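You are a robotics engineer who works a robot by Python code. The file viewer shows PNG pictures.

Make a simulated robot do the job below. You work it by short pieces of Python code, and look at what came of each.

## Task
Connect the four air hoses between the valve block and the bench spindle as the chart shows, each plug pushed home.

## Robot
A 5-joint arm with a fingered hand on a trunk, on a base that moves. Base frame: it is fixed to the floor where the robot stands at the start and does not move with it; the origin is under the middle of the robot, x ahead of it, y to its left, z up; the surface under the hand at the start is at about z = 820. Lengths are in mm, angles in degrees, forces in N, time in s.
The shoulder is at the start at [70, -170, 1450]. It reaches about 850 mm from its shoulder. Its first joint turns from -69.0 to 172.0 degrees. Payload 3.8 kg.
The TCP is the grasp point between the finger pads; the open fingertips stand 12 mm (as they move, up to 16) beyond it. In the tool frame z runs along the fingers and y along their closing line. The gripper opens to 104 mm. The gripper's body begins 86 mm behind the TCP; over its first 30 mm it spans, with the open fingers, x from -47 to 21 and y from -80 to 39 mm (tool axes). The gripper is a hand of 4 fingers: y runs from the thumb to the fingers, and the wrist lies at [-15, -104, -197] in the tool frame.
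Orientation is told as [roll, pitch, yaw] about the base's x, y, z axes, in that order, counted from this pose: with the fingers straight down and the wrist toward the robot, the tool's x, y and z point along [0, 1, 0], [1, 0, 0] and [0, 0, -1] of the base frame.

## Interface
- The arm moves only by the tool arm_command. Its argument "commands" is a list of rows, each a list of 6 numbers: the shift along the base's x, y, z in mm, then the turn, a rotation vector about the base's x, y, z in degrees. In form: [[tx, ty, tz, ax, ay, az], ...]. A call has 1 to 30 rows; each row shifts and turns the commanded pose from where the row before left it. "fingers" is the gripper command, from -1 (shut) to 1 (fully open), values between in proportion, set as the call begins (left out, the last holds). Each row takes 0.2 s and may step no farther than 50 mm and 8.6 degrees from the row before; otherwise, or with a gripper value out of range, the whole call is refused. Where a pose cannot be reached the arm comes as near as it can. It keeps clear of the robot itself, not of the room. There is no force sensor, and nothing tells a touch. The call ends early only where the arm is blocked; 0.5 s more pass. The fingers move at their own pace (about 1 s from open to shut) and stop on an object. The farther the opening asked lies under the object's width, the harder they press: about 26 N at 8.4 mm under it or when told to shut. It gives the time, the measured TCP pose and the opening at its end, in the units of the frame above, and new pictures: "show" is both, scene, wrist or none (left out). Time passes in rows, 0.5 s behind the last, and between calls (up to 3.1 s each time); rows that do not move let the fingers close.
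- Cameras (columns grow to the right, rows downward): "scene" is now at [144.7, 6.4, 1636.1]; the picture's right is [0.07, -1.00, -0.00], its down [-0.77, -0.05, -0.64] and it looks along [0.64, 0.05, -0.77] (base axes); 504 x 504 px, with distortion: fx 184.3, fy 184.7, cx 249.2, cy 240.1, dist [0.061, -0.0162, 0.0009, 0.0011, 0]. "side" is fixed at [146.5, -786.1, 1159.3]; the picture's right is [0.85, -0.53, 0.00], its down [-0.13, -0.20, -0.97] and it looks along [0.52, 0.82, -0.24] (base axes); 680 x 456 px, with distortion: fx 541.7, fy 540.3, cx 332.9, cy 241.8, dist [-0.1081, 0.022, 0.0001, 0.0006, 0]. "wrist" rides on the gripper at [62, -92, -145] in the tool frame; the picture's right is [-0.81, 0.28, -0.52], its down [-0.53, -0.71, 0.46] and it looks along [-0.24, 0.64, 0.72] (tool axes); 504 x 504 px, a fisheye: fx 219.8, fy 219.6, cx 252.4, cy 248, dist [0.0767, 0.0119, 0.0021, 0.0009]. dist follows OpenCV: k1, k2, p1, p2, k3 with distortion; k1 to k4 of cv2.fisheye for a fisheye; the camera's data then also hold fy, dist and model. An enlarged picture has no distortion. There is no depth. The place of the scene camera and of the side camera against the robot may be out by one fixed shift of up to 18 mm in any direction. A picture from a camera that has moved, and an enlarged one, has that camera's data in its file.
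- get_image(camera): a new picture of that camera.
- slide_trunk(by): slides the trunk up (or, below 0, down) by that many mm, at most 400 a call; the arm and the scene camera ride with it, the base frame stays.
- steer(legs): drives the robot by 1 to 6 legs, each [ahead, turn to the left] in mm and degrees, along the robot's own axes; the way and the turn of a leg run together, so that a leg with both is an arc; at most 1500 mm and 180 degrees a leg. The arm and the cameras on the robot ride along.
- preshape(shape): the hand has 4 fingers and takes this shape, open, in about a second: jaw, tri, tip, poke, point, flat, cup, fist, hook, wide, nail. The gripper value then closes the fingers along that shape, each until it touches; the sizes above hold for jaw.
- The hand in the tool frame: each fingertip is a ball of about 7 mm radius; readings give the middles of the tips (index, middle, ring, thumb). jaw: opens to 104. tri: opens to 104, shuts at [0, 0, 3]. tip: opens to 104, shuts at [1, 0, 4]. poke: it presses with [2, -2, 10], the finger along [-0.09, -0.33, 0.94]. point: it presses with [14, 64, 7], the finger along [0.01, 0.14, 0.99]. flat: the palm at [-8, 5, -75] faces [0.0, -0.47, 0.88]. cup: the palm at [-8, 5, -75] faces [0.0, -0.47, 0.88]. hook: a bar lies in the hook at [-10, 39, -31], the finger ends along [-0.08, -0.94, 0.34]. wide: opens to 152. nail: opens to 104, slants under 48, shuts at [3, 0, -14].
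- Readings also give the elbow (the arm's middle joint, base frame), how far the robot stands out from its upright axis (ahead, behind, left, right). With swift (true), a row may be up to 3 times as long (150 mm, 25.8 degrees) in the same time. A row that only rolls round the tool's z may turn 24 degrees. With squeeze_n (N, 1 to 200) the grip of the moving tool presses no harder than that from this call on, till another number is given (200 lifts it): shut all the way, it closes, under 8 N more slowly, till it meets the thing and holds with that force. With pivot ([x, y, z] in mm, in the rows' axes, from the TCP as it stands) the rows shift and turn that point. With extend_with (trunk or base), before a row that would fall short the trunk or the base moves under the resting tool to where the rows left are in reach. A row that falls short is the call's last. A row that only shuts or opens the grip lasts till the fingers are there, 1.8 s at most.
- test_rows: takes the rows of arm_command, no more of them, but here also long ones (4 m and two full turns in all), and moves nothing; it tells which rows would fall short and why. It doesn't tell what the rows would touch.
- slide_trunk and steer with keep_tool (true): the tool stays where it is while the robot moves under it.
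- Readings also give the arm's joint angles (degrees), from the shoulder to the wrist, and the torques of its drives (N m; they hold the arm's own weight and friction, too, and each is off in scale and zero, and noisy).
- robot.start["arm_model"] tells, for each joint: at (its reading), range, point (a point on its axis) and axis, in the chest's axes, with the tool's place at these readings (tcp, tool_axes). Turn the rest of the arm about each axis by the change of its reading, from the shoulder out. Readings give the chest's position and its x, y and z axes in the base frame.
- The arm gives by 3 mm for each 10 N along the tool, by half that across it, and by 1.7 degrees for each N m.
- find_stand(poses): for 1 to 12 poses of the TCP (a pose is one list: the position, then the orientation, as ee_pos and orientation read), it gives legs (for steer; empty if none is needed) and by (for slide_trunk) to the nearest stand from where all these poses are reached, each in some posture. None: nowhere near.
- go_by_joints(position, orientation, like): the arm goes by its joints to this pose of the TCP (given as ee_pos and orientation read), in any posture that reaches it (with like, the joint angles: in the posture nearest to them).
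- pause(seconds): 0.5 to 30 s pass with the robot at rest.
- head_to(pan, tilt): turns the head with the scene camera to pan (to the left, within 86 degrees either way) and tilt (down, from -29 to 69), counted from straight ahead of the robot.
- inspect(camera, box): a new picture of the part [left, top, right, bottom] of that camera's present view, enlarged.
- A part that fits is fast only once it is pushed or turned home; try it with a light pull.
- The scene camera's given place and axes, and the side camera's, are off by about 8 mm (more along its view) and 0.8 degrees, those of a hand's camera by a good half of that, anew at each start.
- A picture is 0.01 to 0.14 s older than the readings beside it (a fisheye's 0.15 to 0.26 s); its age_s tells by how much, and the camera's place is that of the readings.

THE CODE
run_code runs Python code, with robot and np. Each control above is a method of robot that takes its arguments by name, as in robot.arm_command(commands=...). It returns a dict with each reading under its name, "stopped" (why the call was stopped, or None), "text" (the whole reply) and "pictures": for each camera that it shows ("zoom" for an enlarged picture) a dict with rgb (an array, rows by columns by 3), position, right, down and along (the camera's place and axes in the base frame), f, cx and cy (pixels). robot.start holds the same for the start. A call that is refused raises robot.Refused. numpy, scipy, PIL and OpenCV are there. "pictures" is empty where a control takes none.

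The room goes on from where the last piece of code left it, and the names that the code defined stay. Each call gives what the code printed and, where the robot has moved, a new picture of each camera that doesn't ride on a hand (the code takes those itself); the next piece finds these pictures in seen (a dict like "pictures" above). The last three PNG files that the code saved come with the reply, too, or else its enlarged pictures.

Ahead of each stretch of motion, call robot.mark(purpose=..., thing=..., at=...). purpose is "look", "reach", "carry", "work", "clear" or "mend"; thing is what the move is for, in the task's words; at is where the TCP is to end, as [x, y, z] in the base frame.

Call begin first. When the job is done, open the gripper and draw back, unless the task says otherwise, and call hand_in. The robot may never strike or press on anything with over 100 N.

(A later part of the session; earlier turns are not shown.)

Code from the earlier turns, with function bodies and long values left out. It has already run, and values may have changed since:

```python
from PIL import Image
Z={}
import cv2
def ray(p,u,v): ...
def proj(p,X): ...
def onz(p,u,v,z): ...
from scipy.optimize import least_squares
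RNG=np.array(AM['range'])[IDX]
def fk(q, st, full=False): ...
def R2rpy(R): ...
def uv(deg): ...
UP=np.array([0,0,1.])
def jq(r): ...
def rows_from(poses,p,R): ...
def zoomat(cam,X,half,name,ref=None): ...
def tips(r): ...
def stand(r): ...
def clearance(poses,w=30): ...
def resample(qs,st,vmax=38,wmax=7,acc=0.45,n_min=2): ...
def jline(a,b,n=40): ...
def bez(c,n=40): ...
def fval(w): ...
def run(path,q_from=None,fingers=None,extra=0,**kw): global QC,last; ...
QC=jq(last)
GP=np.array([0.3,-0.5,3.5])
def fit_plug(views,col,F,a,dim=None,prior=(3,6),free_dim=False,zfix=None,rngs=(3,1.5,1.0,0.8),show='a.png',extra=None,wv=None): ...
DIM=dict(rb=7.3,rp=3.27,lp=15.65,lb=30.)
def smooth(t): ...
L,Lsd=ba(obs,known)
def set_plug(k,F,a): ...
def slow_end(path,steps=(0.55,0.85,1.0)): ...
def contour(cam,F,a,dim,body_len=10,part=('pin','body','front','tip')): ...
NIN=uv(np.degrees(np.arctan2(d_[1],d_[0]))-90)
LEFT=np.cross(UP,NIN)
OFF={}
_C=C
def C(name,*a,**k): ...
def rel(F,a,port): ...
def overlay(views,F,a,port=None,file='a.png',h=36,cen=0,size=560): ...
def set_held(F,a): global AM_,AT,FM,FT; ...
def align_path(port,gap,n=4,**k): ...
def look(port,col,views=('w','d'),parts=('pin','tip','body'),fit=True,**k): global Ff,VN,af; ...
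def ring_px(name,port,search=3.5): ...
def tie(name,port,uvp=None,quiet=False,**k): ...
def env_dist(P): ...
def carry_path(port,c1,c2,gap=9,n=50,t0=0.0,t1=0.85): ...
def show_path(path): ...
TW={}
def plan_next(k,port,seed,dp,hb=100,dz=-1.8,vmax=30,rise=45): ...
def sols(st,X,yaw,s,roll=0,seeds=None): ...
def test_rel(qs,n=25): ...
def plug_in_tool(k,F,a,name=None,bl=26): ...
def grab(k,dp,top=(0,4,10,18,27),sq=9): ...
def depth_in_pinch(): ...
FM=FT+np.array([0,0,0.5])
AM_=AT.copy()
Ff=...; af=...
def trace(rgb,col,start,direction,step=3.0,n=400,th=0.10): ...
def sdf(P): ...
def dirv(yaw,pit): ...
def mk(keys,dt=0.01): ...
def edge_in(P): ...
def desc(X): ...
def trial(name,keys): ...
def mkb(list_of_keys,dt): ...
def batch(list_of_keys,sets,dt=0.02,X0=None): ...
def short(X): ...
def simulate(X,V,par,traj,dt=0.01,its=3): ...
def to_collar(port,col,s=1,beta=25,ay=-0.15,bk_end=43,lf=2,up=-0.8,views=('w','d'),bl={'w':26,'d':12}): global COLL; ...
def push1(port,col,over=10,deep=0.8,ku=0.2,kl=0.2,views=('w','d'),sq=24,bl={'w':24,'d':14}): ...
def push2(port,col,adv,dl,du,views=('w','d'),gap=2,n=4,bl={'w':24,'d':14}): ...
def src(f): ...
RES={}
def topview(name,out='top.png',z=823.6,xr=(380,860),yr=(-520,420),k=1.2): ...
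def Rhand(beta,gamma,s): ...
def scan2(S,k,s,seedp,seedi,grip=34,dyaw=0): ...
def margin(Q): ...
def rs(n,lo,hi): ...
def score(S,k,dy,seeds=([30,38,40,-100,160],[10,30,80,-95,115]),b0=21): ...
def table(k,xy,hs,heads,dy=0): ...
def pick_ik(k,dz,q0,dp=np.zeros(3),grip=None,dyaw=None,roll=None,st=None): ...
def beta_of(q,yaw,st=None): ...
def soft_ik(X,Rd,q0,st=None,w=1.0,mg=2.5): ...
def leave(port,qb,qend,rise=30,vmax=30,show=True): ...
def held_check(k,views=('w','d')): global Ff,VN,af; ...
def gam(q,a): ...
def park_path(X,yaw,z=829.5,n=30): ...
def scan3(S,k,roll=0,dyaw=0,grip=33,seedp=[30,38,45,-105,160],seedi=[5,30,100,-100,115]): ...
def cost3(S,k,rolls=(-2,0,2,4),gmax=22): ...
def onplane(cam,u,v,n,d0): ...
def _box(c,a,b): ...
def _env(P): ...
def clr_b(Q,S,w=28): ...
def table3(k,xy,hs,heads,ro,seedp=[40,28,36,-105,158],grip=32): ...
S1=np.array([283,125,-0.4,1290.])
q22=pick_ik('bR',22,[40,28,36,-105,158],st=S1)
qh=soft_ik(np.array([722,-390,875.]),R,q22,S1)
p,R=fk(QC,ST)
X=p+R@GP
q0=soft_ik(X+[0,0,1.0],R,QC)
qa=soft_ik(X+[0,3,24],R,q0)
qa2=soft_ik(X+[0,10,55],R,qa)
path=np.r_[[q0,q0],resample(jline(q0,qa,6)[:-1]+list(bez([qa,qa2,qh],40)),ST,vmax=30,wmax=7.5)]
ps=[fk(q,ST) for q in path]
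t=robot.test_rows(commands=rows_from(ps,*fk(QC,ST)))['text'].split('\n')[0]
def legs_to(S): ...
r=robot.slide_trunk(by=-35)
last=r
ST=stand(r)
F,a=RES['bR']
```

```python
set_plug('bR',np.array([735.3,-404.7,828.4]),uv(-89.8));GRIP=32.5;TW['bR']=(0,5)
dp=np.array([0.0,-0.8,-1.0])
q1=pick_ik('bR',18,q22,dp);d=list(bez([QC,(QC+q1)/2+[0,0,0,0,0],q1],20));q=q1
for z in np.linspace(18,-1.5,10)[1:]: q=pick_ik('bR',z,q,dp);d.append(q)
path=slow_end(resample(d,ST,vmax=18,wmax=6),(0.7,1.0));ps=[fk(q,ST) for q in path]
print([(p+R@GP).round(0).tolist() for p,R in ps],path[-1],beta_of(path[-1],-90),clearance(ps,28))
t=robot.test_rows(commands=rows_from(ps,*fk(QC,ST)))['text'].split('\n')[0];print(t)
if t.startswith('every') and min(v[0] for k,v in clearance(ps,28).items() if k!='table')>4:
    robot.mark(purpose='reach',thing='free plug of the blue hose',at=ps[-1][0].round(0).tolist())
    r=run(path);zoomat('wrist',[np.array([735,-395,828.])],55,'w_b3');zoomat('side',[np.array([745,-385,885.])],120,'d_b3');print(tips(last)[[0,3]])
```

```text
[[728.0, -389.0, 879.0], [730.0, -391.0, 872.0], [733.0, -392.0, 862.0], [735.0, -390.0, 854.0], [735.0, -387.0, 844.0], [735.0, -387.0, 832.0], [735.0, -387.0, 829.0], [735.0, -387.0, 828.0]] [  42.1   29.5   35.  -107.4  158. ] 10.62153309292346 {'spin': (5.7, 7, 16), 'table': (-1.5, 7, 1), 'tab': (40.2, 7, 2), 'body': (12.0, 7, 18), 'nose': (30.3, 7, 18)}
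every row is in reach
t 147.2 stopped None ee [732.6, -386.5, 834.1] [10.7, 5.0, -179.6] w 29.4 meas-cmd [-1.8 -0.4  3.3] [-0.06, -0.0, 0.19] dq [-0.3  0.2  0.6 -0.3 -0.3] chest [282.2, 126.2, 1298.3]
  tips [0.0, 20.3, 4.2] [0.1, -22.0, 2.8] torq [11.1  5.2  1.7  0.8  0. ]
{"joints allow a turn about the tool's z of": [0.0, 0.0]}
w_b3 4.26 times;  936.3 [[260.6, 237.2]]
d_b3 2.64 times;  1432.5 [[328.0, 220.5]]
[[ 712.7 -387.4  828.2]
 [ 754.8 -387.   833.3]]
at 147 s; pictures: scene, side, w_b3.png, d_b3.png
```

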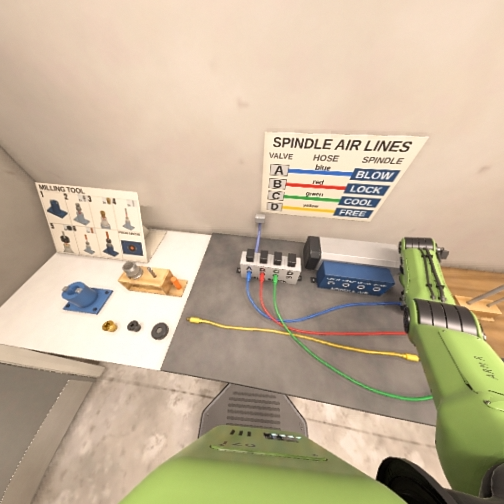

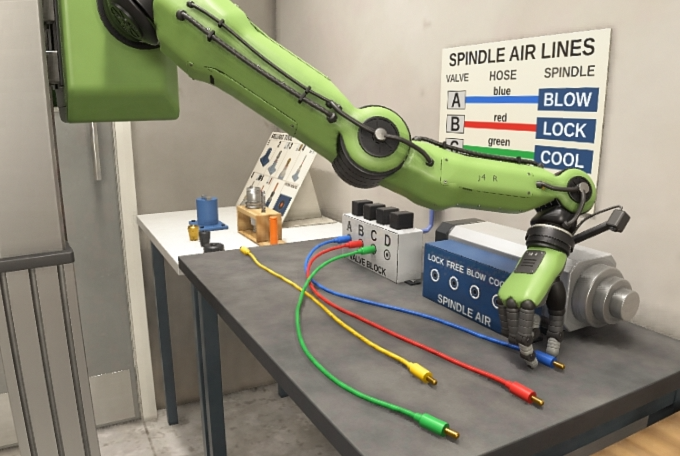

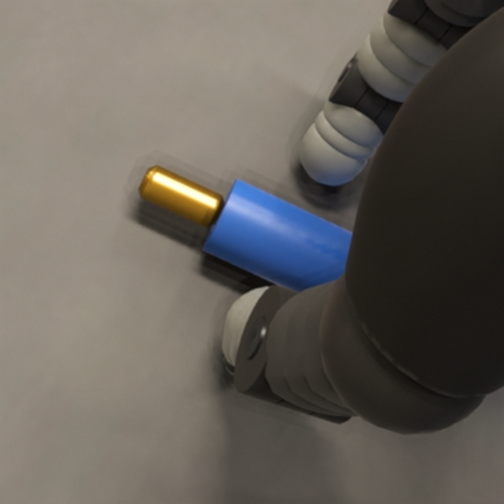

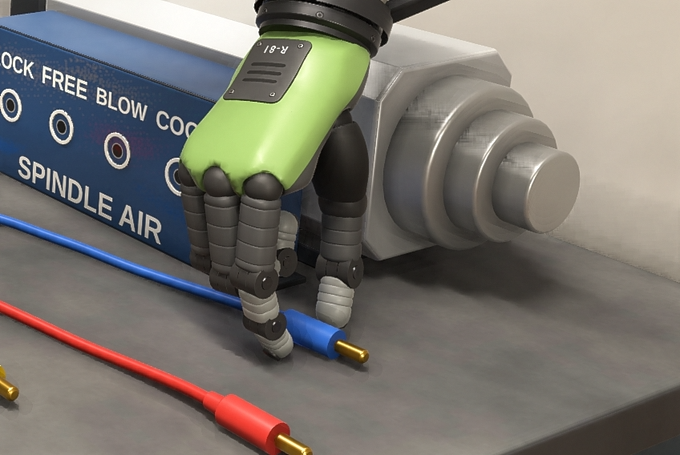

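```python
robot.mark(purpose='carry',thing='blue hose plug to port BLOW',at=(L['BLOW']-42*NIN).round(0).tolist())
r=grab('bR',dp,top=(1,5,10,15),sq=9);held_check('bR');depth_in_pinch()
```

```text
t 151.1 stopped None ee [733.7, -386.8, 845.1] [12.0, 4.8, -179.9] w 11.2 meas-cmd [-0.7 -0.8 -2.2] [0.17, 0.2, -0.09] dq [ 0.3  0.  -1.2  0.7 -0.1] chest [283.1, 124.2, 1298.2]
  tips [0.5, 7.5, 3.9] [-0.1, -18.1, 4.0] torq [13.7  8.5  3.2 -0.3  0.2]
{"joints allow a turn about the tool's z of": [0.0, 0.0]}
fit F [740.9, -405.87, 842.0] yaw -86.2 pitch 2.9 sd [0.02, 0.03, 0.03, 0.16, 0.24] {'w49': (51, 0.2), 'd_49': (30, 0.24)} 
tool [17.9 -6.9  7.6] [0.984, -0.068, 0.163]
grip 18.1 behind the front; axis beyond the tips by 0.7; tips 25.6 apart
at 151 s; pictures: scene, side, a.png
```

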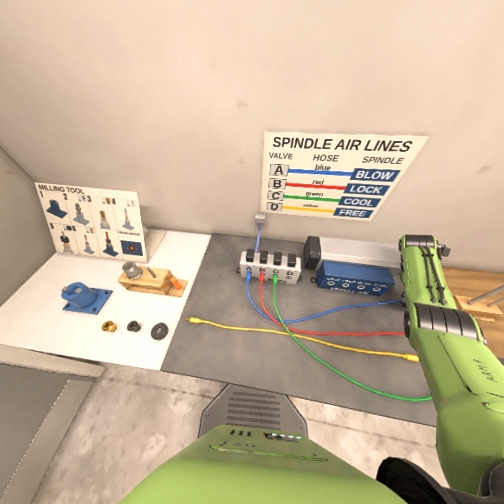

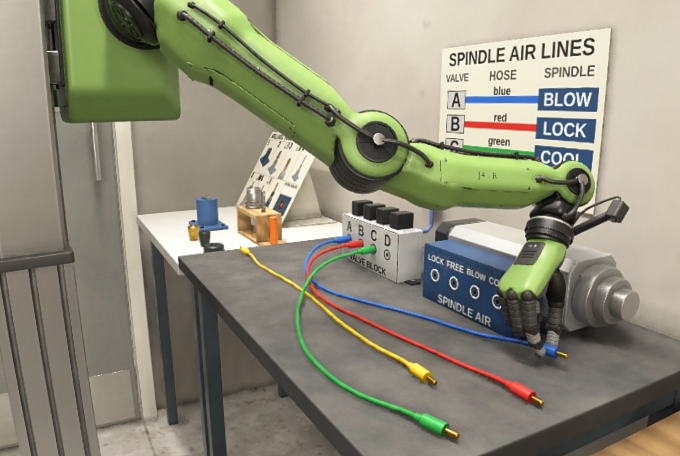

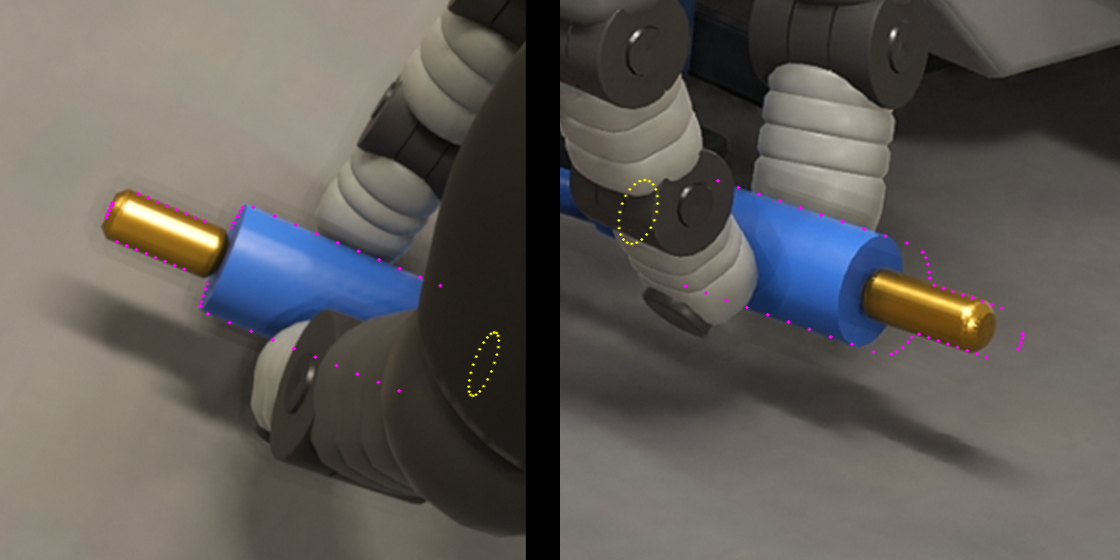

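```python
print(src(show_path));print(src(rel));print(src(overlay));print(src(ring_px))
set_held(Ff,af);print(FM,AM_)
d=carry_path('BLOW',[np.array([-45,8,14.])],[np.array([-55,-30,3.])],gap=9,t0=0.0,t1=0.88)
path=slow_end(resample(d,ST,vmax=20,wmax=6),(0.7,1.0));ps=[fk(q,ST) for q in path]
for q,(p,R) in zip(path,ps):
    a=R@AM_;print((p+R@FM).round(0),'yaw %.0f'%np.degrees(np.arctan2(a[1],a[0])),'roll %.0f'%gam(q,0),q.round(0),{k:v[0] for k,v in clearance([(p,R)],14).items() if v[0]<30},'tip %.0f'%min(v[0] for k,v in env_dist(p+R@(FM+15.65*AM_)).items() if k!='table'))
print(robot.test_rows(commands=rows_from(ps,*fk(QC,ST)))['text'].split('\n')[0])
```

```text
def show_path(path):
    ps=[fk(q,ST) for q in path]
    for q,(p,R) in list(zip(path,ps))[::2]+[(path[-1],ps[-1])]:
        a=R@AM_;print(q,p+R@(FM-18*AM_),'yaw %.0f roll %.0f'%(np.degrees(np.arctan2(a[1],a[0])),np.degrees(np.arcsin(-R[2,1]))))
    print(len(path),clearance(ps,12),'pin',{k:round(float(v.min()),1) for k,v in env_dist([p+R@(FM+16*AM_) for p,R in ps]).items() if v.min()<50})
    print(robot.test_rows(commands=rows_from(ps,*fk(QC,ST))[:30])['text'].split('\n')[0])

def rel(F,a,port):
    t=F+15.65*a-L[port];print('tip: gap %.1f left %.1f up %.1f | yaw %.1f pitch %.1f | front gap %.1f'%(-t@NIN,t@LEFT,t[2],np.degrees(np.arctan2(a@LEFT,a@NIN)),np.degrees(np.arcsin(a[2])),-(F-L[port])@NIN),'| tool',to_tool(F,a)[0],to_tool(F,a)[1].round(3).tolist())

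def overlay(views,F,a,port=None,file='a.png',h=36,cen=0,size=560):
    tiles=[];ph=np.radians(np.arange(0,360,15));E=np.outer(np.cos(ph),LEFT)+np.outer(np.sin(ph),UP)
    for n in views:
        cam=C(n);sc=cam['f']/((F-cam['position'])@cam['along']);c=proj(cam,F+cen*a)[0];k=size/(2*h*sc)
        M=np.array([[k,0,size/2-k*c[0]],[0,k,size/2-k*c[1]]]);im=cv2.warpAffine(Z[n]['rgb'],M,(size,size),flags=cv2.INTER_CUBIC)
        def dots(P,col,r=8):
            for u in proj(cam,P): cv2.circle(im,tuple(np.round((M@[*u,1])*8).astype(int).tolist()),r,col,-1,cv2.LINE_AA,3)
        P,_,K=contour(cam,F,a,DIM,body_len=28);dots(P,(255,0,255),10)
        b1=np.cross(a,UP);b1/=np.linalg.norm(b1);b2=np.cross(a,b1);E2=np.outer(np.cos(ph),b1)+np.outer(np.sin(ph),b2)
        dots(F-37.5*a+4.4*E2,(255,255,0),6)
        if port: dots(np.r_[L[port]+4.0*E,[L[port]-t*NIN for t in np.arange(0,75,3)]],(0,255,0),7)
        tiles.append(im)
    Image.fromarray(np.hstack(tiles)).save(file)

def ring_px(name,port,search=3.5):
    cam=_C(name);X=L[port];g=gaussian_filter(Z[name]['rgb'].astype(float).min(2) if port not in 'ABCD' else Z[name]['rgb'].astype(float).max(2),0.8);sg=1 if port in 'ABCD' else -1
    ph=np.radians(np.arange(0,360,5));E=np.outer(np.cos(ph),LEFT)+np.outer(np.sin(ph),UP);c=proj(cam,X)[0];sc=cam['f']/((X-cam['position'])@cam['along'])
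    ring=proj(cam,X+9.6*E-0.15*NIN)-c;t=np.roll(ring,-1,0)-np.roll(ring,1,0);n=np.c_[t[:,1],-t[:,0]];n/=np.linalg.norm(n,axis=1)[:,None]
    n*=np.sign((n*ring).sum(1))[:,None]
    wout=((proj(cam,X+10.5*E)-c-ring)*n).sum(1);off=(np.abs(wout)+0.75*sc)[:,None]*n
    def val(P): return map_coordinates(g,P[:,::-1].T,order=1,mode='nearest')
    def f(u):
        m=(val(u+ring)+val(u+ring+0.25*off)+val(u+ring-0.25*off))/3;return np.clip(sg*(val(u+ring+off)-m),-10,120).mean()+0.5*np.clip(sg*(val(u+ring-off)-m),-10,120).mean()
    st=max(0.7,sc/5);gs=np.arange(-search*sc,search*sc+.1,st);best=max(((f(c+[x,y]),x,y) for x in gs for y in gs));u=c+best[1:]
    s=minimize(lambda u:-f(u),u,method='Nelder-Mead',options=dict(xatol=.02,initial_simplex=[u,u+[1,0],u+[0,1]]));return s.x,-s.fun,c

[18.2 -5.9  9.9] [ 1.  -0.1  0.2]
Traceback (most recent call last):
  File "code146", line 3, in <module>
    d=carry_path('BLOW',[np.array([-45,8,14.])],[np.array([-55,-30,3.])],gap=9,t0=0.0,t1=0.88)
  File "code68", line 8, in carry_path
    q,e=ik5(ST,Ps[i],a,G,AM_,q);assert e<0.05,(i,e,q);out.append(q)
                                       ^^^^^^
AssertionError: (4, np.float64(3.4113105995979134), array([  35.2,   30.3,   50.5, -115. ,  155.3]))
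at 151 s; pictures: none, as the robot has not moved
```

```python
def soft_axis(X,a,G,q0,w=1.5,mg=1.5,at=None):
    at=AM_ if at is None else at
    def res(q):
        p,R=fk(q,ST);return np.r_[(p+R@G-X)*1.0,w*np.degrees(R@at-a),0.003*(q-q0)]
    lo,hi=RNG[:,0]+mg,RNG[:,1]-mg
    return least_squares(res,np.clip(q0,lo+1e-3,hi-1e-3),bounds=(lo,hi)).x
def carry_path(port,c1,c2,gap=9,n=50,t0=0.0,t1=0.85,w=1.5,pw=1.0):
    p,R=fk(QC,ST);G=FM-18*AM_;G0=p+R@G;a0=R@AM_;G3=L[port]-(15.65+gap+18)*NIN
    Ps=bez([G0,*[G0+np.array(c) for c in c1],*[G3+np.array(c) for c in c2],G3],n);y0=np.degrees(np.arctan2(a0[1],a0[0]));y1=np.degrees(np.arctan2(NIN[1],NIN[0]));out=[QC];q=QC
    for i in range(1,n+1):
        u=np.clip((i/n-t0)/(t1-t0),0,1)**pw;s=0.5*smooth(u)+0.5*u;a=uv(y0+(y1-y0)*s)+UP*a0[2]*(1-s);a/=np.linalg.norm(a)
        q=soft_axis(Ps[i],a,G,q,w);out.append(q)
    return out
def show_path(path,w=14):
    ps=[fk(q,ST) for q in path]
    for q,(p,R) in zip(path,ps):
        a=R@AM_;print((p+R@(FM-18*AM_)).round(0),'yaw %.0f pitch %.0f roll %.0f'%(np.degrees(np.arctan2(a[1],a[0])),np.degrees(np.arcsin(a[2])),gam(q,0)),q.round(0),{k:v[0] for k,v in clearance([(p,R)],w).items() if v[0]<30},'tip %.0f'%min(v[0] for k,v in env_dist(p+R@(FM+15.65*AM_)).items() if k!='table'))
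    t=robot.test_rows(commands=rows_from(ps,*fk(QC,ST))[:30])['text'].split('\n')[0];print(len(path),t);return t.startswith('every')
d=carry_path('BLOW',[[-40,10,6.]],[[-50,-35,0.]],gap=9,t0=0.0,t1=0.88)
path=slow_end(resample(d,ST,vmax=20,wmax=6),(0.7,1.0));ok=show_path(path)
```

```text
[ 737. -387.  842.] yaw -85 pitch 3 roll 5 [  39.   30.   44. -113.  158.] {'spin': 15.6, 'table': 16.1, 'body': 25.0} tip 89
[ 733. -386.  839.] yaw -82 pitch 1 roll 4 [  38.   30.   46. -113.  154.] {'spin': 15.6, 'table': 14.4, 'body': 26.8} tip 88
[ 731. -386.  837.] yaw -78 pitch 2 roll 4 [  34.   30.   50. -113.  152.] {'spin': 13.8, 'table': 11.8} tip 87
[ 731. -385.  837.] yaw -76 pitch 5 roll 6 [  31.   30.   57. -113.  153.] {'spin': 13.0, 'table': 11.1} tip 86
[ 729. -382.  838.] yaw -74 pitch 7 roll 7 [  27.   31.   64. -113.  154.] {'spin': 15.5, 'table': 11.3} tip 84
[ 725. -378.  839.] yaw -71 pitch 9 roll 8 [  23.   31.   70. -113.  153.] {'spin': 22.8, 'table': 12.4} tip 80
[ 720. -371.  841.] yaw -66 pitch 10 roll 9 [  19.   31.   77. -113.  151.] {'spin': 23.0, 'table': 14.3} tip 75
[ 715. -362.  844.] yaw -60 pitch 10 roll 9 [  15.   32.   83. -113.  147.] {'spin': 23.7, 'table': 16.8} tip 69
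[ 710. -353.  846.] yaw -54 pitch 9 roll 8 [  12.   32.   88. -113.  144.] {'spin': 26.7, 'table': 19.5} tip 63
[ 706. -343.  849.] yaw -49 pitch 9 roll 8 [  10.   32.   92. -113.  139.] {'table': 22.3} tip 57
[ 703. -332.  852.] yaw -43 pitch 7 roll 8 [   8.   32.   95. -113.  135.] {'table': 25.3} tip 50
[ 700. -321.  855.] yaw -37 pitch 6 roll 7 [   6.   32.   99. -113.  130.] {'table': 28.2} tip 42
[ 698. -309.  857.] yaw -32 pitch 5 roll 7 [   5.   32.  102. -113.  126.] {} tip 35
[ 697. -297.  860.] yaw -26 pitch 3 roll 7 [   4.   32.  104. -113.  121.] {} tip 33
[ 697. -284.  863.] yaw -21 pitch 2 roll 7 [   4.   31.  106. -113.  116.] {} tip 33
[ 699. -270.  866.] yaw -15 pitch 0 roll 8 [   4.   30.  108. -113.  111.] {} tip 31
[ 702. -257.  868.] yaw -10 pitch 0 roll 9 [   3.   30.  110. -112.  106.] {} tip 28
[ 710. -241.  870.] yaw -5 pitch 0 roll 10 [   4.   28.  111. -111.  101.] {} tip 22
[ 719. -230.  871.] yaw -5 pitch 0 roll 12 [   6.   26.  110. -112.  101.] {} tip 13
[ 723. -227.  871.] yaw -5 pitch 0 roll 12 [   6.   26.  109. -112.  100.] {} tip 10
[ 724. -226.  871.] yaw -5 pitch 0 roll 12 [   6.   26.  109. -112.  100.] {} tip 9
21 every row is in reach
at 151 s; pictures: scene, side
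```

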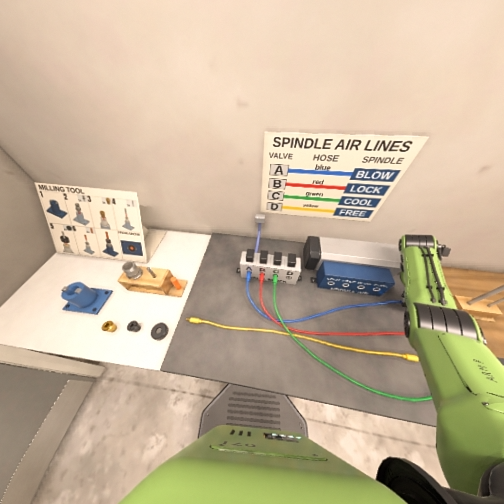

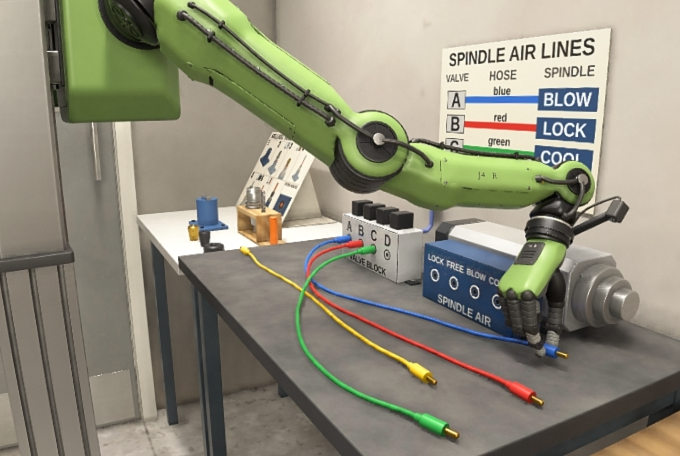

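```python
ST0=ST.copy();ST=ST0+[0,0,0,38]
d=carry_path('BLOW',[[-35,12,-10.]],[[-50,-35,0.]],gap=9,t0=0.0,t1=0.88)
path=slow_end(resample(d,ST,vmax=20,wmax=6),(0.7,1.0))
ps=[fk(q,ST) for q in path]
for q,(p,R) in zip(path,ps):
    a=R@AM_;print((p+R@(FM-18*AM_)).round(0),'yaw %.0f pitch %.0f roll %.0f'%(np.degrees(np.arctan2(a[1],a[0])),np.degrees(np.arcsin(a[2])),gam(q,0)),q.round(0),{k:v[0] for k,v in clearance([(p,R)],14).items() if v[0]<30})
ST=ST0
```

```text
[ 737. -387.  878.] yaw -85 pitch 3 roll 5 [  39.   30.   44. -113.  158.] {}
[ 732. -384.  874.] yaw -81 pitch 2 roll 4 [  36.   30.   48. -113.  155.] {}
[ 730. -381.  871.] yaw -77 pitch 3 roll 5 [  31.   30.   55. -113.  153.] {}
[ 727. -378.  870.] yaw -73 pitch 5 roll 6 [  27.   30.   62. -113.  152.] {}
[ 723. -372.  870.] yaw -69 pitch 6 roll 7 [  23.   30.   69. -113.  150.] {}
[ 717. -363.  869.] yaw -63 pitch 7 roll 7 [  19.   31.   75. -113.  147.] {}
[ 712. -353.  870.] yaw -57 pitch 6 roll 7 [  16.   31.   80. -113.  143.] {}
[ 708. -342.  870.] yaw -51 pitch 5 roll 7 [  13.   31.   85. -113.  139.] {}
[ 704. -331.  870.] yaw -46 pitch 3 roll 7 [  11.   31.   88. -113.  134.] {}
[ 701. -319.  871.] yaw -40 pitch 2 roll 7 [   9.   30.   92. -113.  129.] {}
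[ 699. -307.  871.] yaw -34 pitch 1 roll 7 [   7.   30.   95. -112.  125.] {}
[ 698. -296.  871.] yaw -28 pitch 1 roll 8 [   5.   30.   98. -111.  121.] {}
[ 698. -284.  871.] yaw -22 pitch 1 roll 9 [   4.   30.  101. -109.  117.] {}
[ 699. -272.  871.] yaw -16 pitch 0 roll 9 [   2.   29.  103. -107.  112.] {}
[ 702. -258.  871.] yaw -10 pitch 0 roll 10 [   2.   28.  105. -106.  107.] {}
[ 709. -242.  871.] yaw -5 pitch 0 roll 11 [   2.   27.  106. -104.  102.] {}
[ 719. -230.  871.] yaw -5 pitch 0 roll 13 [   4.   25.  105. -104.  101.] {}
[ 723. -227.  871.] yaw -5 pitch 0 roll 13 [   4.   25.  104. -105.  101.] {}
[ 724. -226.  871.] yaw -5 pitch 0 roll 13 [   5.   24.  104. -105.  101.] {}
at 151 s; pictures: none, as the robot has not moved
```

```python
r=robot.slide_trunk(by=40);last=r;ST=stand(r);print(ST);ST[:3]=[283.0,124.3,0.05]
d=carry_path('BLOW',[[-35,12,-10.]],[[-50,-35,0.]],gap=9,t0=0.0,t1=0.88)
path=slow_end(resample(d,ST,vmax=18,wmax=5.5),(0.7,1.0));ps=[fk(q,ST) for q in path]
t=robot.test_rows(commands=rows_from(ps,*fk(QC,ST))[:30])['text'].split('\n')[0];print(len(path),t,r['width'])
if t.startswith('every') and r['width']>6:
    r=run(path);look('BLOW','b')
```

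```text
[ 284.   125.3    0.  1333.4]
21 every row is in reach 11.2
t 157.1 stopped None ee [721.9, -233.2, 877.7] [8.6, 13.2, -98.5] w 8.6 meas-cmd [ 0.2 -1.1  1.6] [-0.15, 0.12, -0.0] dq [-0.1  0.2  0.4 -0.3 -0.1] chest [283.8, 125.7, 1333.4]
  tips [1.3, 8.1, 4.6] [-1.3, -17.3, 2.8] torq [8.  8.  3.4 0.4 0.2]
{"joints allow a turn about the tool's z of": [10.0, -10.0]}
tie w50 BLOW score 63 shift [ 0.3  3.  -0.8]
tie d_50 BLOW score 150 shift [-0.1  0.  -0.1]
fit F [740.35, -226.63, 869.79] yaw -3.7 pitch -3.8 sd [0.05, 0.03, 0.07, 0.16, 0.24] {'w50': (41, 0.49), 'd_50': (9, 0.56)} 
tip: gap 10.8 left 1.1 up -1.8 | yaw 0.9 pitch -3.8 | front gap 26.4 | tool [15.6 -7.2 12.3] [0.971, -0.066, 0.231]
at 157 s; pictures: scene, side, a.png
```

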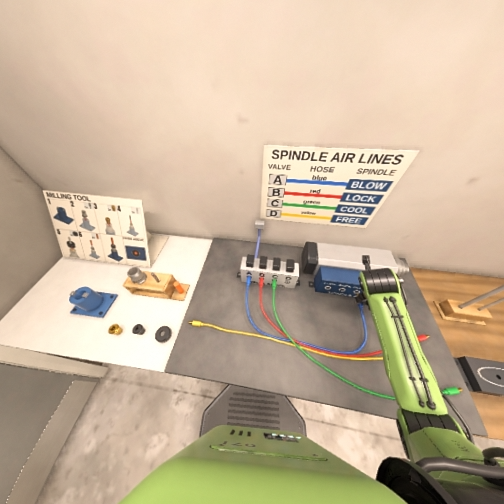

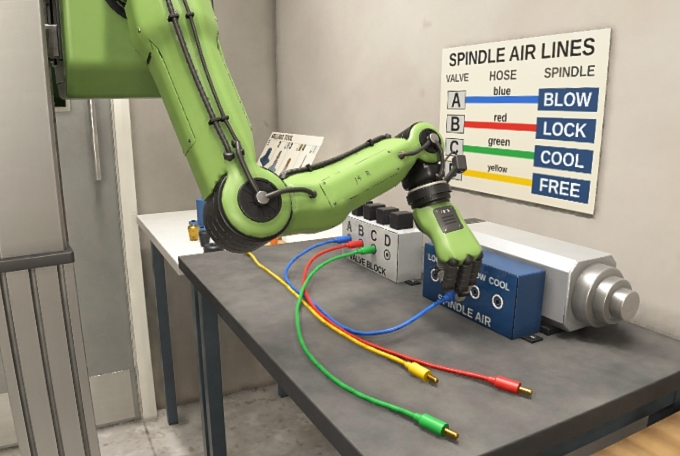

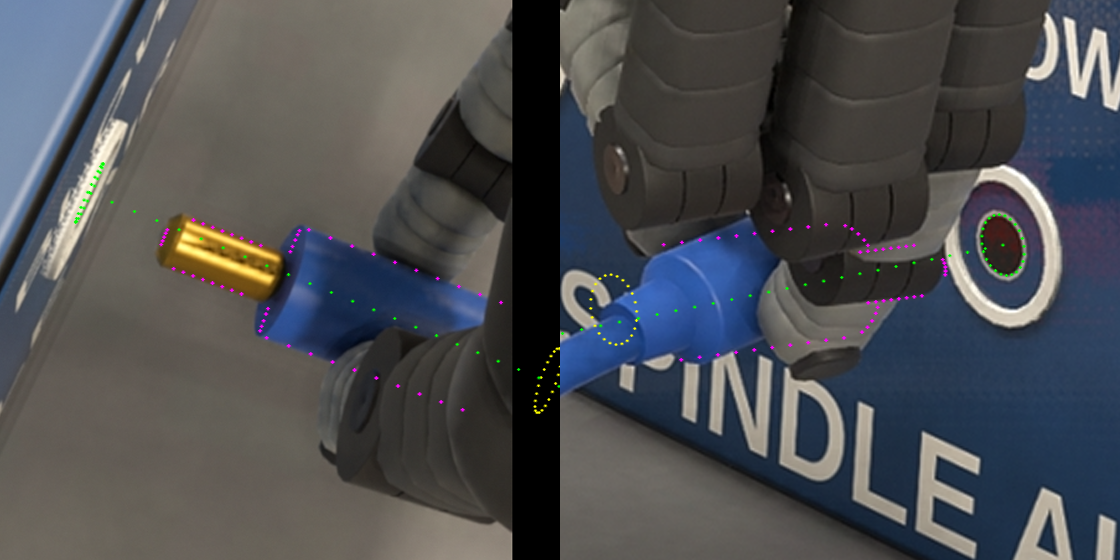

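```python
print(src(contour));print(DIM)
zoomat('wrist',[L['BLOW']-18*NIN],42,'w51');zoomat('side',[L['BLOW']-35*NIN],56,'d_51');zoomat('wrist',[L['BLOW']-10*NIN],110,'w51b')
print(C('w51')['position'],(C('w51')['position']-L['BLOW'])@np.c_[NIN,LEFT,UP])
```

```text
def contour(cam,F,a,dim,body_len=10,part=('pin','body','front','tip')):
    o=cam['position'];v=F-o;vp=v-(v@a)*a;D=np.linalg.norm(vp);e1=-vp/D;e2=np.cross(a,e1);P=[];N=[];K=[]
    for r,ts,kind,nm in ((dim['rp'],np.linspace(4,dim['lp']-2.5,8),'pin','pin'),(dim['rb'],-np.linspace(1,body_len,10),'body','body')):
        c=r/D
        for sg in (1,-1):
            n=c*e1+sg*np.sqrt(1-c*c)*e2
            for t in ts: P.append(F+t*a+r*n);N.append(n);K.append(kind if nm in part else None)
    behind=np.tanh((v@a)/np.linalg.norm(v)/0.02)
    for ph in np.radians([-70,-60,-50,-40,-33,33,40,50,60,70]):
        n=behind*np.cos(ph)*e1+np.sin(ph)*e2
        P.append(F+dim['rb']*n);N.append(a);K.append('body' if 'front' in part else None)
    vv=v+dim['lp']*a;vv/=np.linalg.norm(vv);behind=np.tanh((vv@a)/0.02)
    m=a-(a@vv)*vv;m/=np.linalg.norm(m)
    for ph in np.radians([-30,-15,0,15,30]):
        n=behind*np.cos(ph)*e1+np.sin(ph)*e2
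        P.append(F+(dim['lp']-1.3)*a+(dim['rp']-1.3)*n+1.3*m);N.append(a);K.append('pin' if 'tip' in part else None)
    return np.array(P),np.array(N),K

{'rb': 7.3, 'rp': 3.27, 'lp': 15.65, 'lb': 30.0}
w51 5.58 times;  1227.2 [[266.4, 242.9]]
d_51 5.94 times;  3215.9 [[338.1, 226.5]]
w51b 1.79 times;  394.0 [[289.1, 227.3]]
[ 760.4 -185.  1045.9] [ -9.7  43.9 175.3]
at 157 s; pictures: w51.png, d_51.png, w51b.png
```

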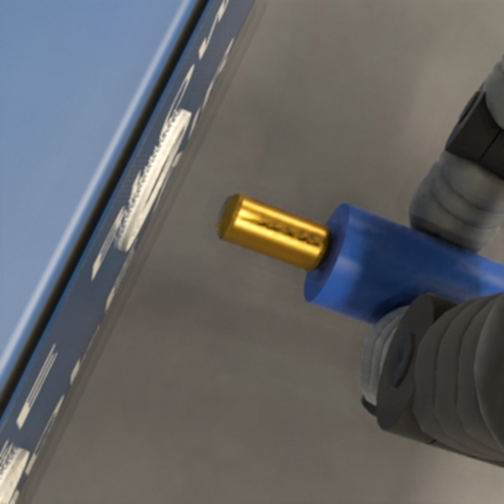

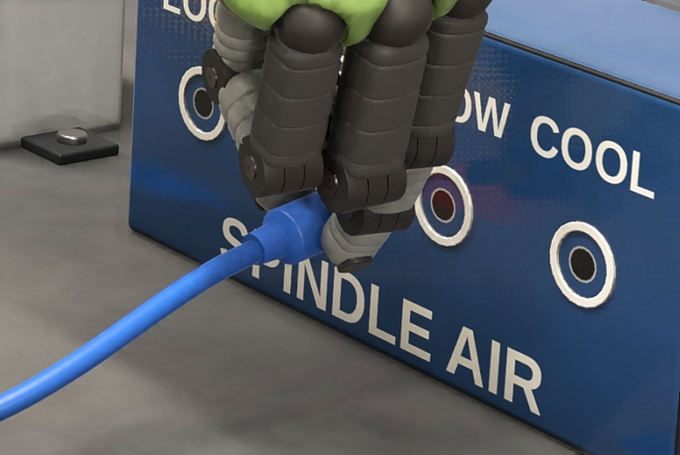

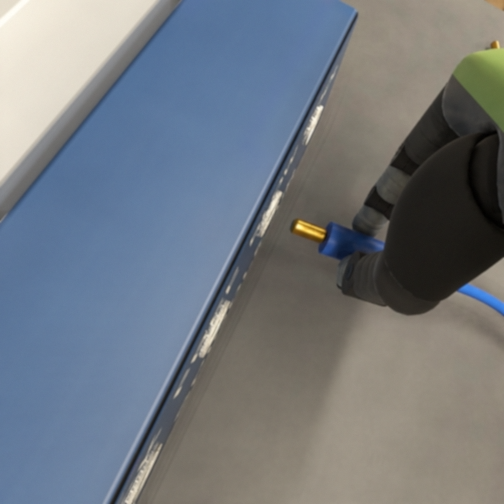

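```python
def crop(name,box,k,out,grid=10):
    x0,y0,x1,y1=box;M=np.array([[k,0,-k*x0],[0,k,-k*y0]],float);im=cv2.warpAffine(Z[name]['rgb'],M,(int((x1-x0)*k),int((y1-y0)*k)),flags=cv2.INTER_CUBIC)
    for x in range(-(-x0//grid)*grid,x1,grid):
        for y in range(-(-y0//grid)*grid,y1,grid): cv2.circle(im,(int((x-x0)*k),int((y-y0)*k)),1,(255,255,0),-1)
        cv2.putText(im,str(x),(int((x-x0)*k)-12,12),0,0.4,(255,255,0))
    for y in range(-(-y0//grid)*grid,y1,grid): cv2.putText(im,str(y),(0,int((y-y0)*k)+4),0,0.4,(255,255,0))
    Image.fromarray(im).save(out)
crop('d_51',(225,180,345,280),8,'a.png');crop('w51',(90,90,230,270),5,'b.png')
```

```text
at 157 s; pictures: a.png, b.png
```

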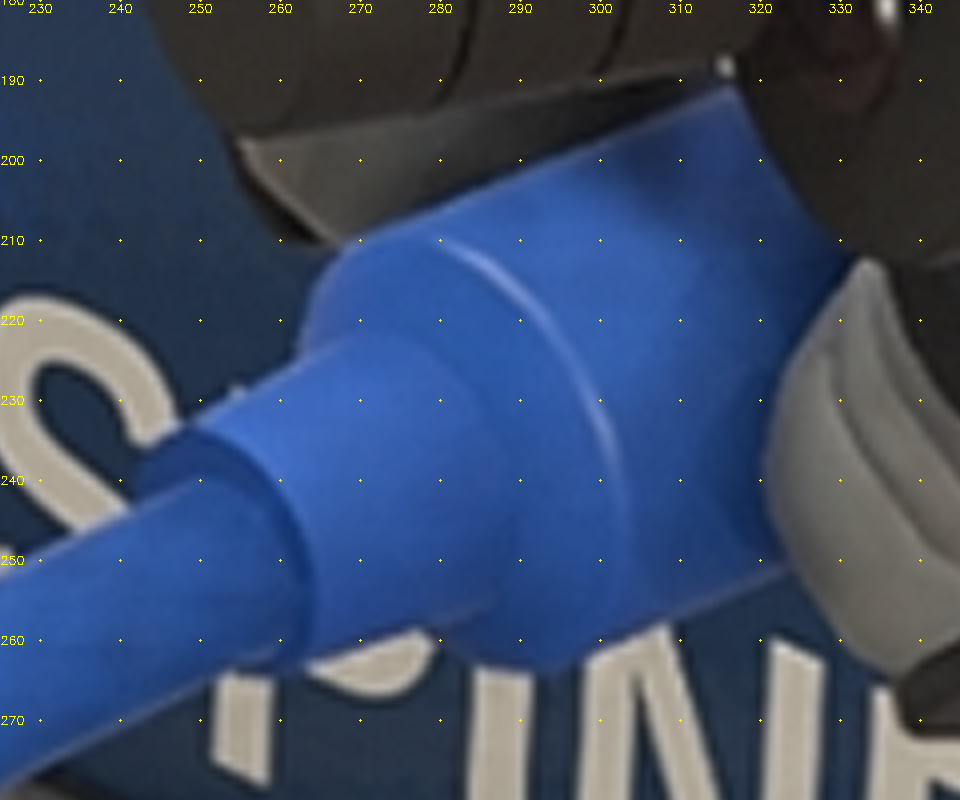

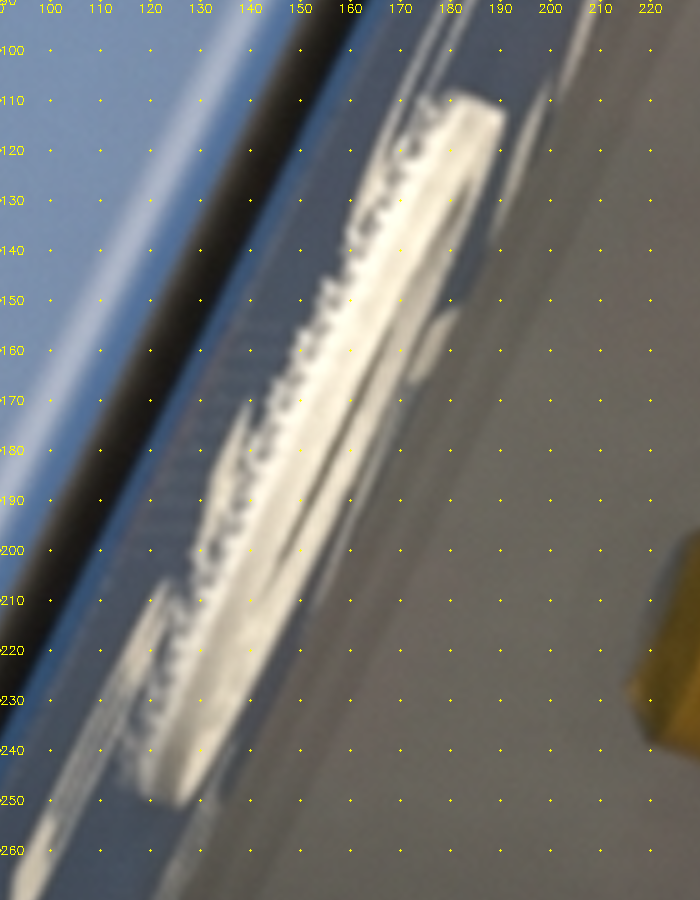

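```python
def side_extra(name,axis_pts,end=None,sd=0.7):
    cam=C(name);P=np.array(axis_pts,float)
    def f(F,a):
        u=proj(cam,[F-37.5*a,F]);t=u[1]-u[0];t/=np.linalg.norm(t);n=np.array([-t[1],t[0]]);r=list((P-u[0])@n/sd*2)
        if end is not None: r.append((np.array(end)-u[0])@t/(2*sd))
        return np.array(r)
    return f
tie('w51','BLOW',uvp=(158.5,181.5));tie('d_51','BLOW')
ex=side_extra('d_51',[(253.5,248.7),(287,235.3),(319.5,221.2)],end=(253.5,248.7))
Ff,af,d=fit_plug({'w51':dict(body_len=10)},'b',Ff,af,prior=(4,10),rngs=(2.5,1.5,1,0.8),show=None,extra=ex);print(ex(Ff,af))
overlay(['w51','d_51'],Ff,af,'BLOW');rel(Ff,af,'BLOW')
```

```text
tie w51 BLOW score 0 shift [ 0.9  2.1 -0.5]
tie d_51 BLOW score 150 shift [-0.1 -0.  -0.2]
fit F [741.53, -226.33, 874.81] yaw -0.7 pitch 7.9 sd [0.04, 0.04, 0.15, 0.15, 0.32] {'w51': (51, 0.37)} 
[-0.5  0.7 -1.1 -2.3]
tip: gap 9.8 left 2.3 up 6.4 | yaw 3.9 pitch 7.9 | front gap 25.3 | tool [17.4 -8.8  7.7] [0.986, -0.163, 0.045]
at 157 s; pictures: a.png
```

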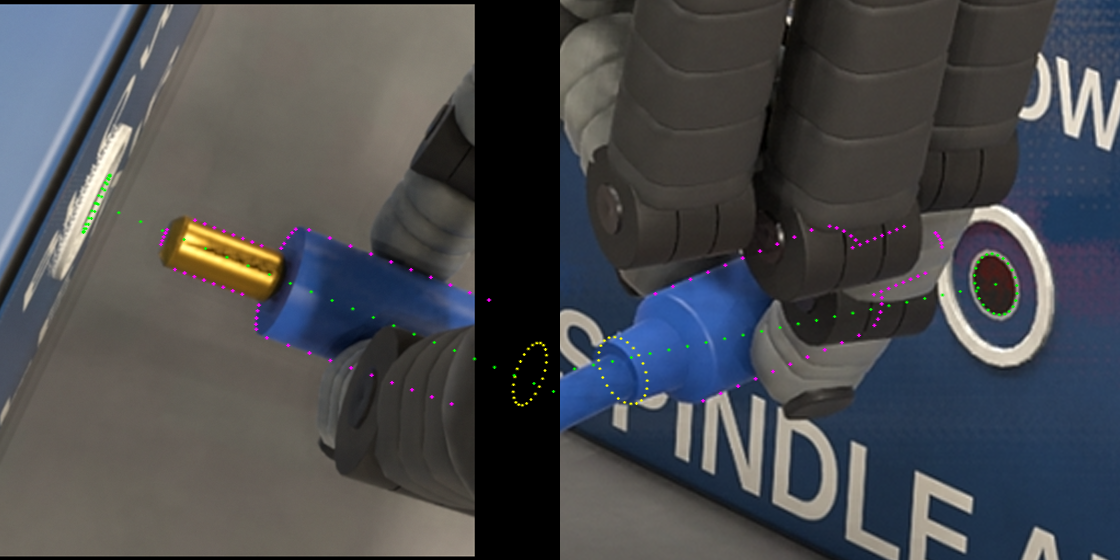

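```python
depth_in_pinch();set_held(Ff,af)
path=align_path('BLOW',2.5,n=5,pitch=2.5,yaw=0.5);ok=show_path(path)
if ok:
    r=run(path)
    zoomat('wrist',[L['BLOW']-14*NIN],42,'w52');zoomat('side',[L['BLOW']-30*NIN],56,'d_52')
    p,R=fk(QC,ST);tie('d_52','BLOW');u=proj(C('d_52'),p+R@(FM-25*AM_))[0];crop('d_52',(int(u[0])-60,int(u[1])-60,int(u[0])+160,int(u[1])+50),5,'a.png')
    u=proj(_C('w52'),L['BLOW'])[0];crop('w52',(int(u[0])-70,int(u[1])-90,int(u[0])+150,int(u[1])+110),4,'b.png')
```

```text
grip 18.0 behind the front; axis beyond the tips by 3.3; tips 25.6 apart
[ 725. -226.  872.] yaw -2 pitch 7 roll 14 [   6.   24.  103. -106.  101.] {} tip 8
[ 726. -227.  871.] yaw -2 pitch 5 roll 14 [   7.   24.  101. -107.  101.] {'spin': 29.6} tip 7
[ 728. -227.  870.] yaw -3 pitch 4 roll 14 [   9.   24.  100. -109.  100.] {'spin': 26.7} tip 5
[ 729. -227.  869.] yaw -4 pitch 2 roll 14 [  10.   23.   98. -110.  100.] {'spin': 23.8} tip 4
[ 731. -227.  869.] yaw -4 pitch 2 roll 14 [  10.   23.   98. -110.  100.] {'spin': 22.4} tip 3
5 every row is in reach
t 158.5 stopped None ee [728.7, -233.1, 873.9] [2.8, 14.2, -103.1] w 9.9 meas-cmd [ 0.1 -0.1  1. ] [0.03, 0.14, 0.03] dq [ 0.1  0.1  0.2 -0.3 -0.1] chest [283.5, 125.6, 1333.4]
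  tips [1.3, 8.1, 4.6] [-0.3, -16.5, 2.3] torq [9.5 6.9 3.2 0.2 0.1]
{"joints allow a turn about the tool's z of": [10.0, -10.0]}
w52 5.61 times;  1232.1 [[261.5, 237.5]]
d_52 5.93 times;  3213.3 [[335.2, 223.5]]
tie d_52 BLOW score 60 shift [-0.2  0.1 -0.2]
at 159 s; pictures: scene, side, d_52.png, a.png, b.png
```

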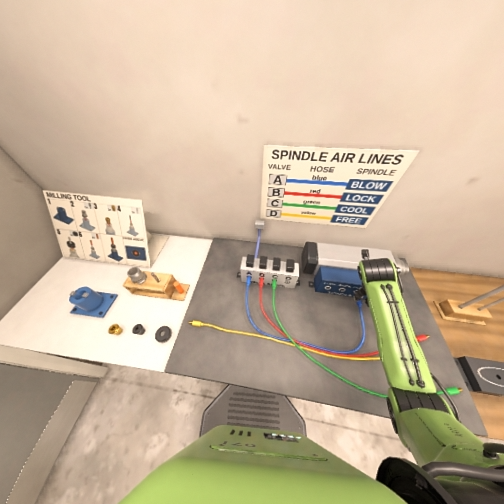

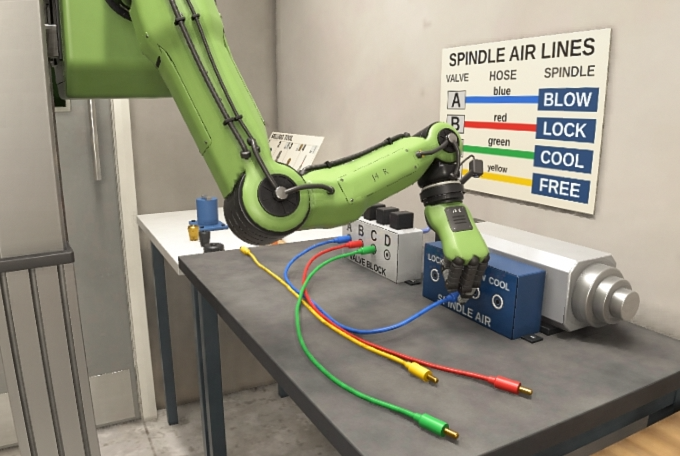

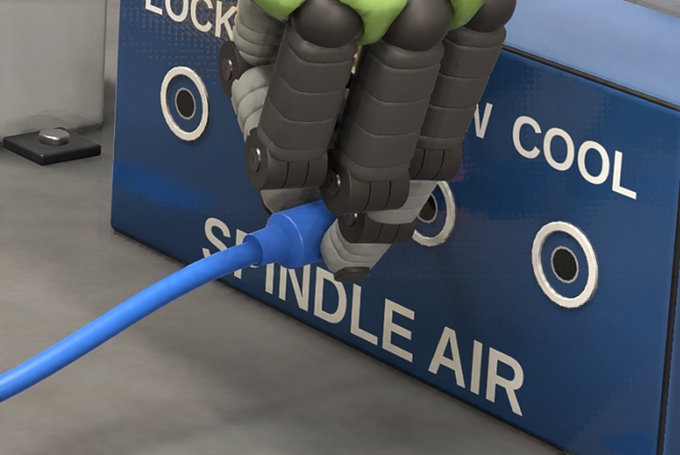

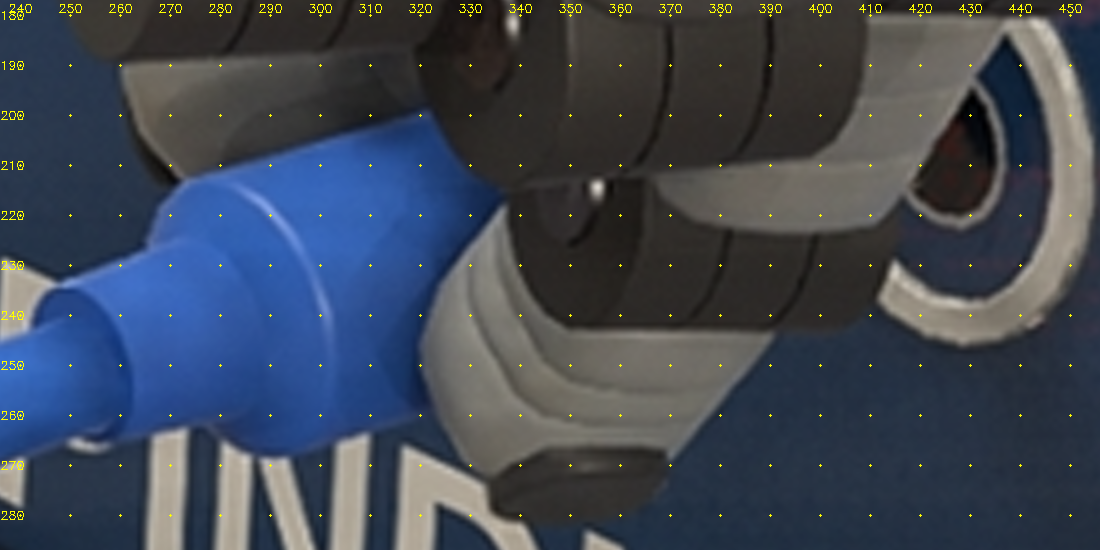

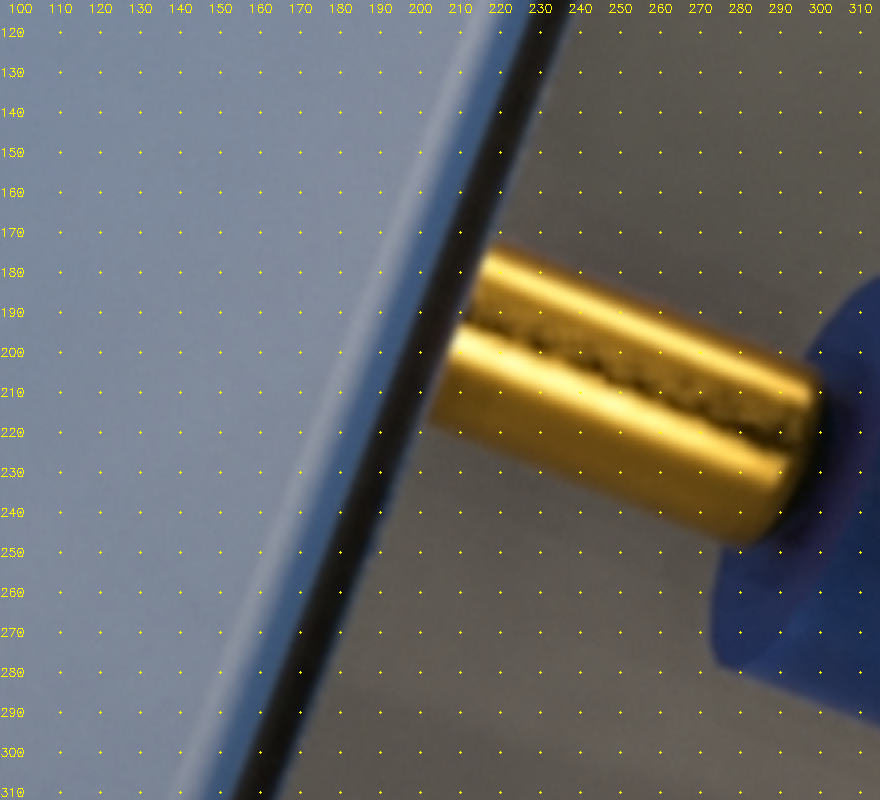

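```python
OFF['w51b']=OFF['w51']
zoomat('wrist',[L['BLOW']-10*NIN+LEFT*-30],120,'w52b')
def tieX(name,X,uvp):
    o,d=ray(_C(name),*uvp);v=X-o;OFF[name]=v-(v@d)*d;print('tie',name,OFF[name])
Xc=L['A']*[1,1,0]-484*LEFT+921*UP
u1=proj(C('w51b'),Xc)[0];u2=proj(_C('w52b'),Xc)[0];print(u1,u2)
crop('w51b',(int(u1[0])-40,max(0,int(u1[1])-20),int(u1[0])+20,max(0,int(u1[1])-20)+60),10,'a.png');crop('w52b',(int(u2[0])-40,int(u2[1])-20,int(u2[0])+20,int(u2[1])+40),10,'b.png')
```

```text
w52b 1.69 times;  371.0 [[272.1, 252.3]]
[366.    2.8] [324.2  94. ]
at 159 s; pictures: w52b.png, a.png, b.png
```

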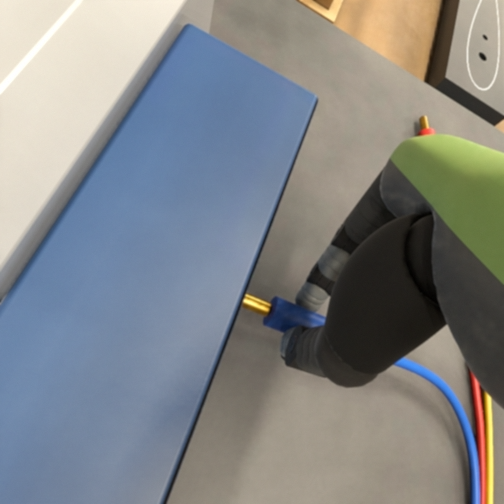

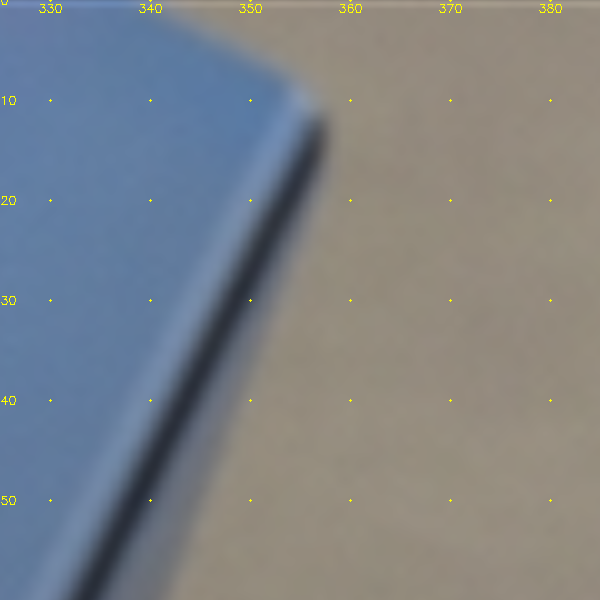

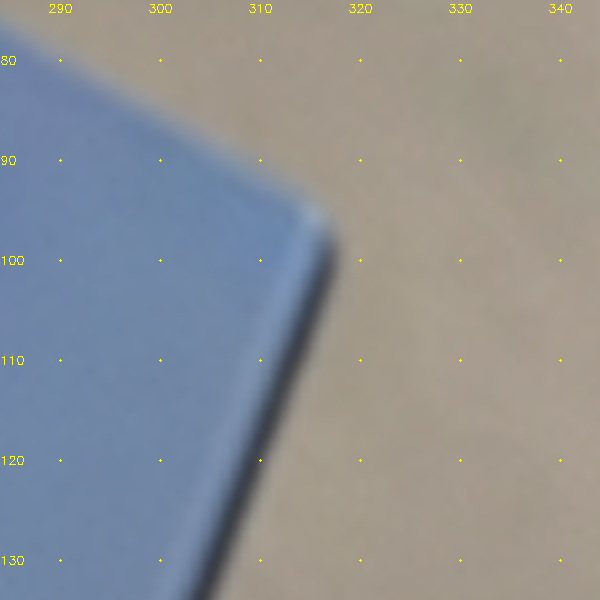

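```python
XCOR=onz(C('w51b'),356.3,10.3,920.5);print(XCOR,(XCOR-L['A'])@np.c_[NIN,LEFT,UP])
tieX('w52b',XCOR,(316.5,95.8));OFF['w52']=OFF['w52b']
ex=side_extra('d_52',[(252.2,249.3),(265,245.5),(300,235.6),(321,229.85)],end=(252.2,249.3))
p,R=fk(QC,ST)
Ff,af,d=fit_plug({'w52':dict(body_len=10,part=('pin','body','front'))},'b',p+R@FM,R@AM_,prior=(4,10),rngs=(2.5,1.5,1,0.8),show=None,extra=ex);print(ex(Ff,af))
overlay(['w52','d_52'],Ff,af,'BLOW');rel(Ff,af,'BLOW')
```

```text
[ 762.4 -309.6  920.5] [   2.2 -478.2   49.9]
tie w52b [-0.5  1.7 -1.6]
fit F [747.96, -228.79, 870.75] yaw -5.3 pitch 4.0 sd [0.04, 0.04, 0.14, 0.16, 0.29] {'w52': (45, 0.47)} 
[ 0.6 -0.2 -0.7 -0.6 -2.6]
tip: gap 3.0 left -0.9 up 1.2 | yaw -0.7 pitch 4.0 | front gap 18.6 | tool [17.5 -7.5  6. ] [0.989, -0.148, 0.014]
at 159 s; pictures: a.png
```

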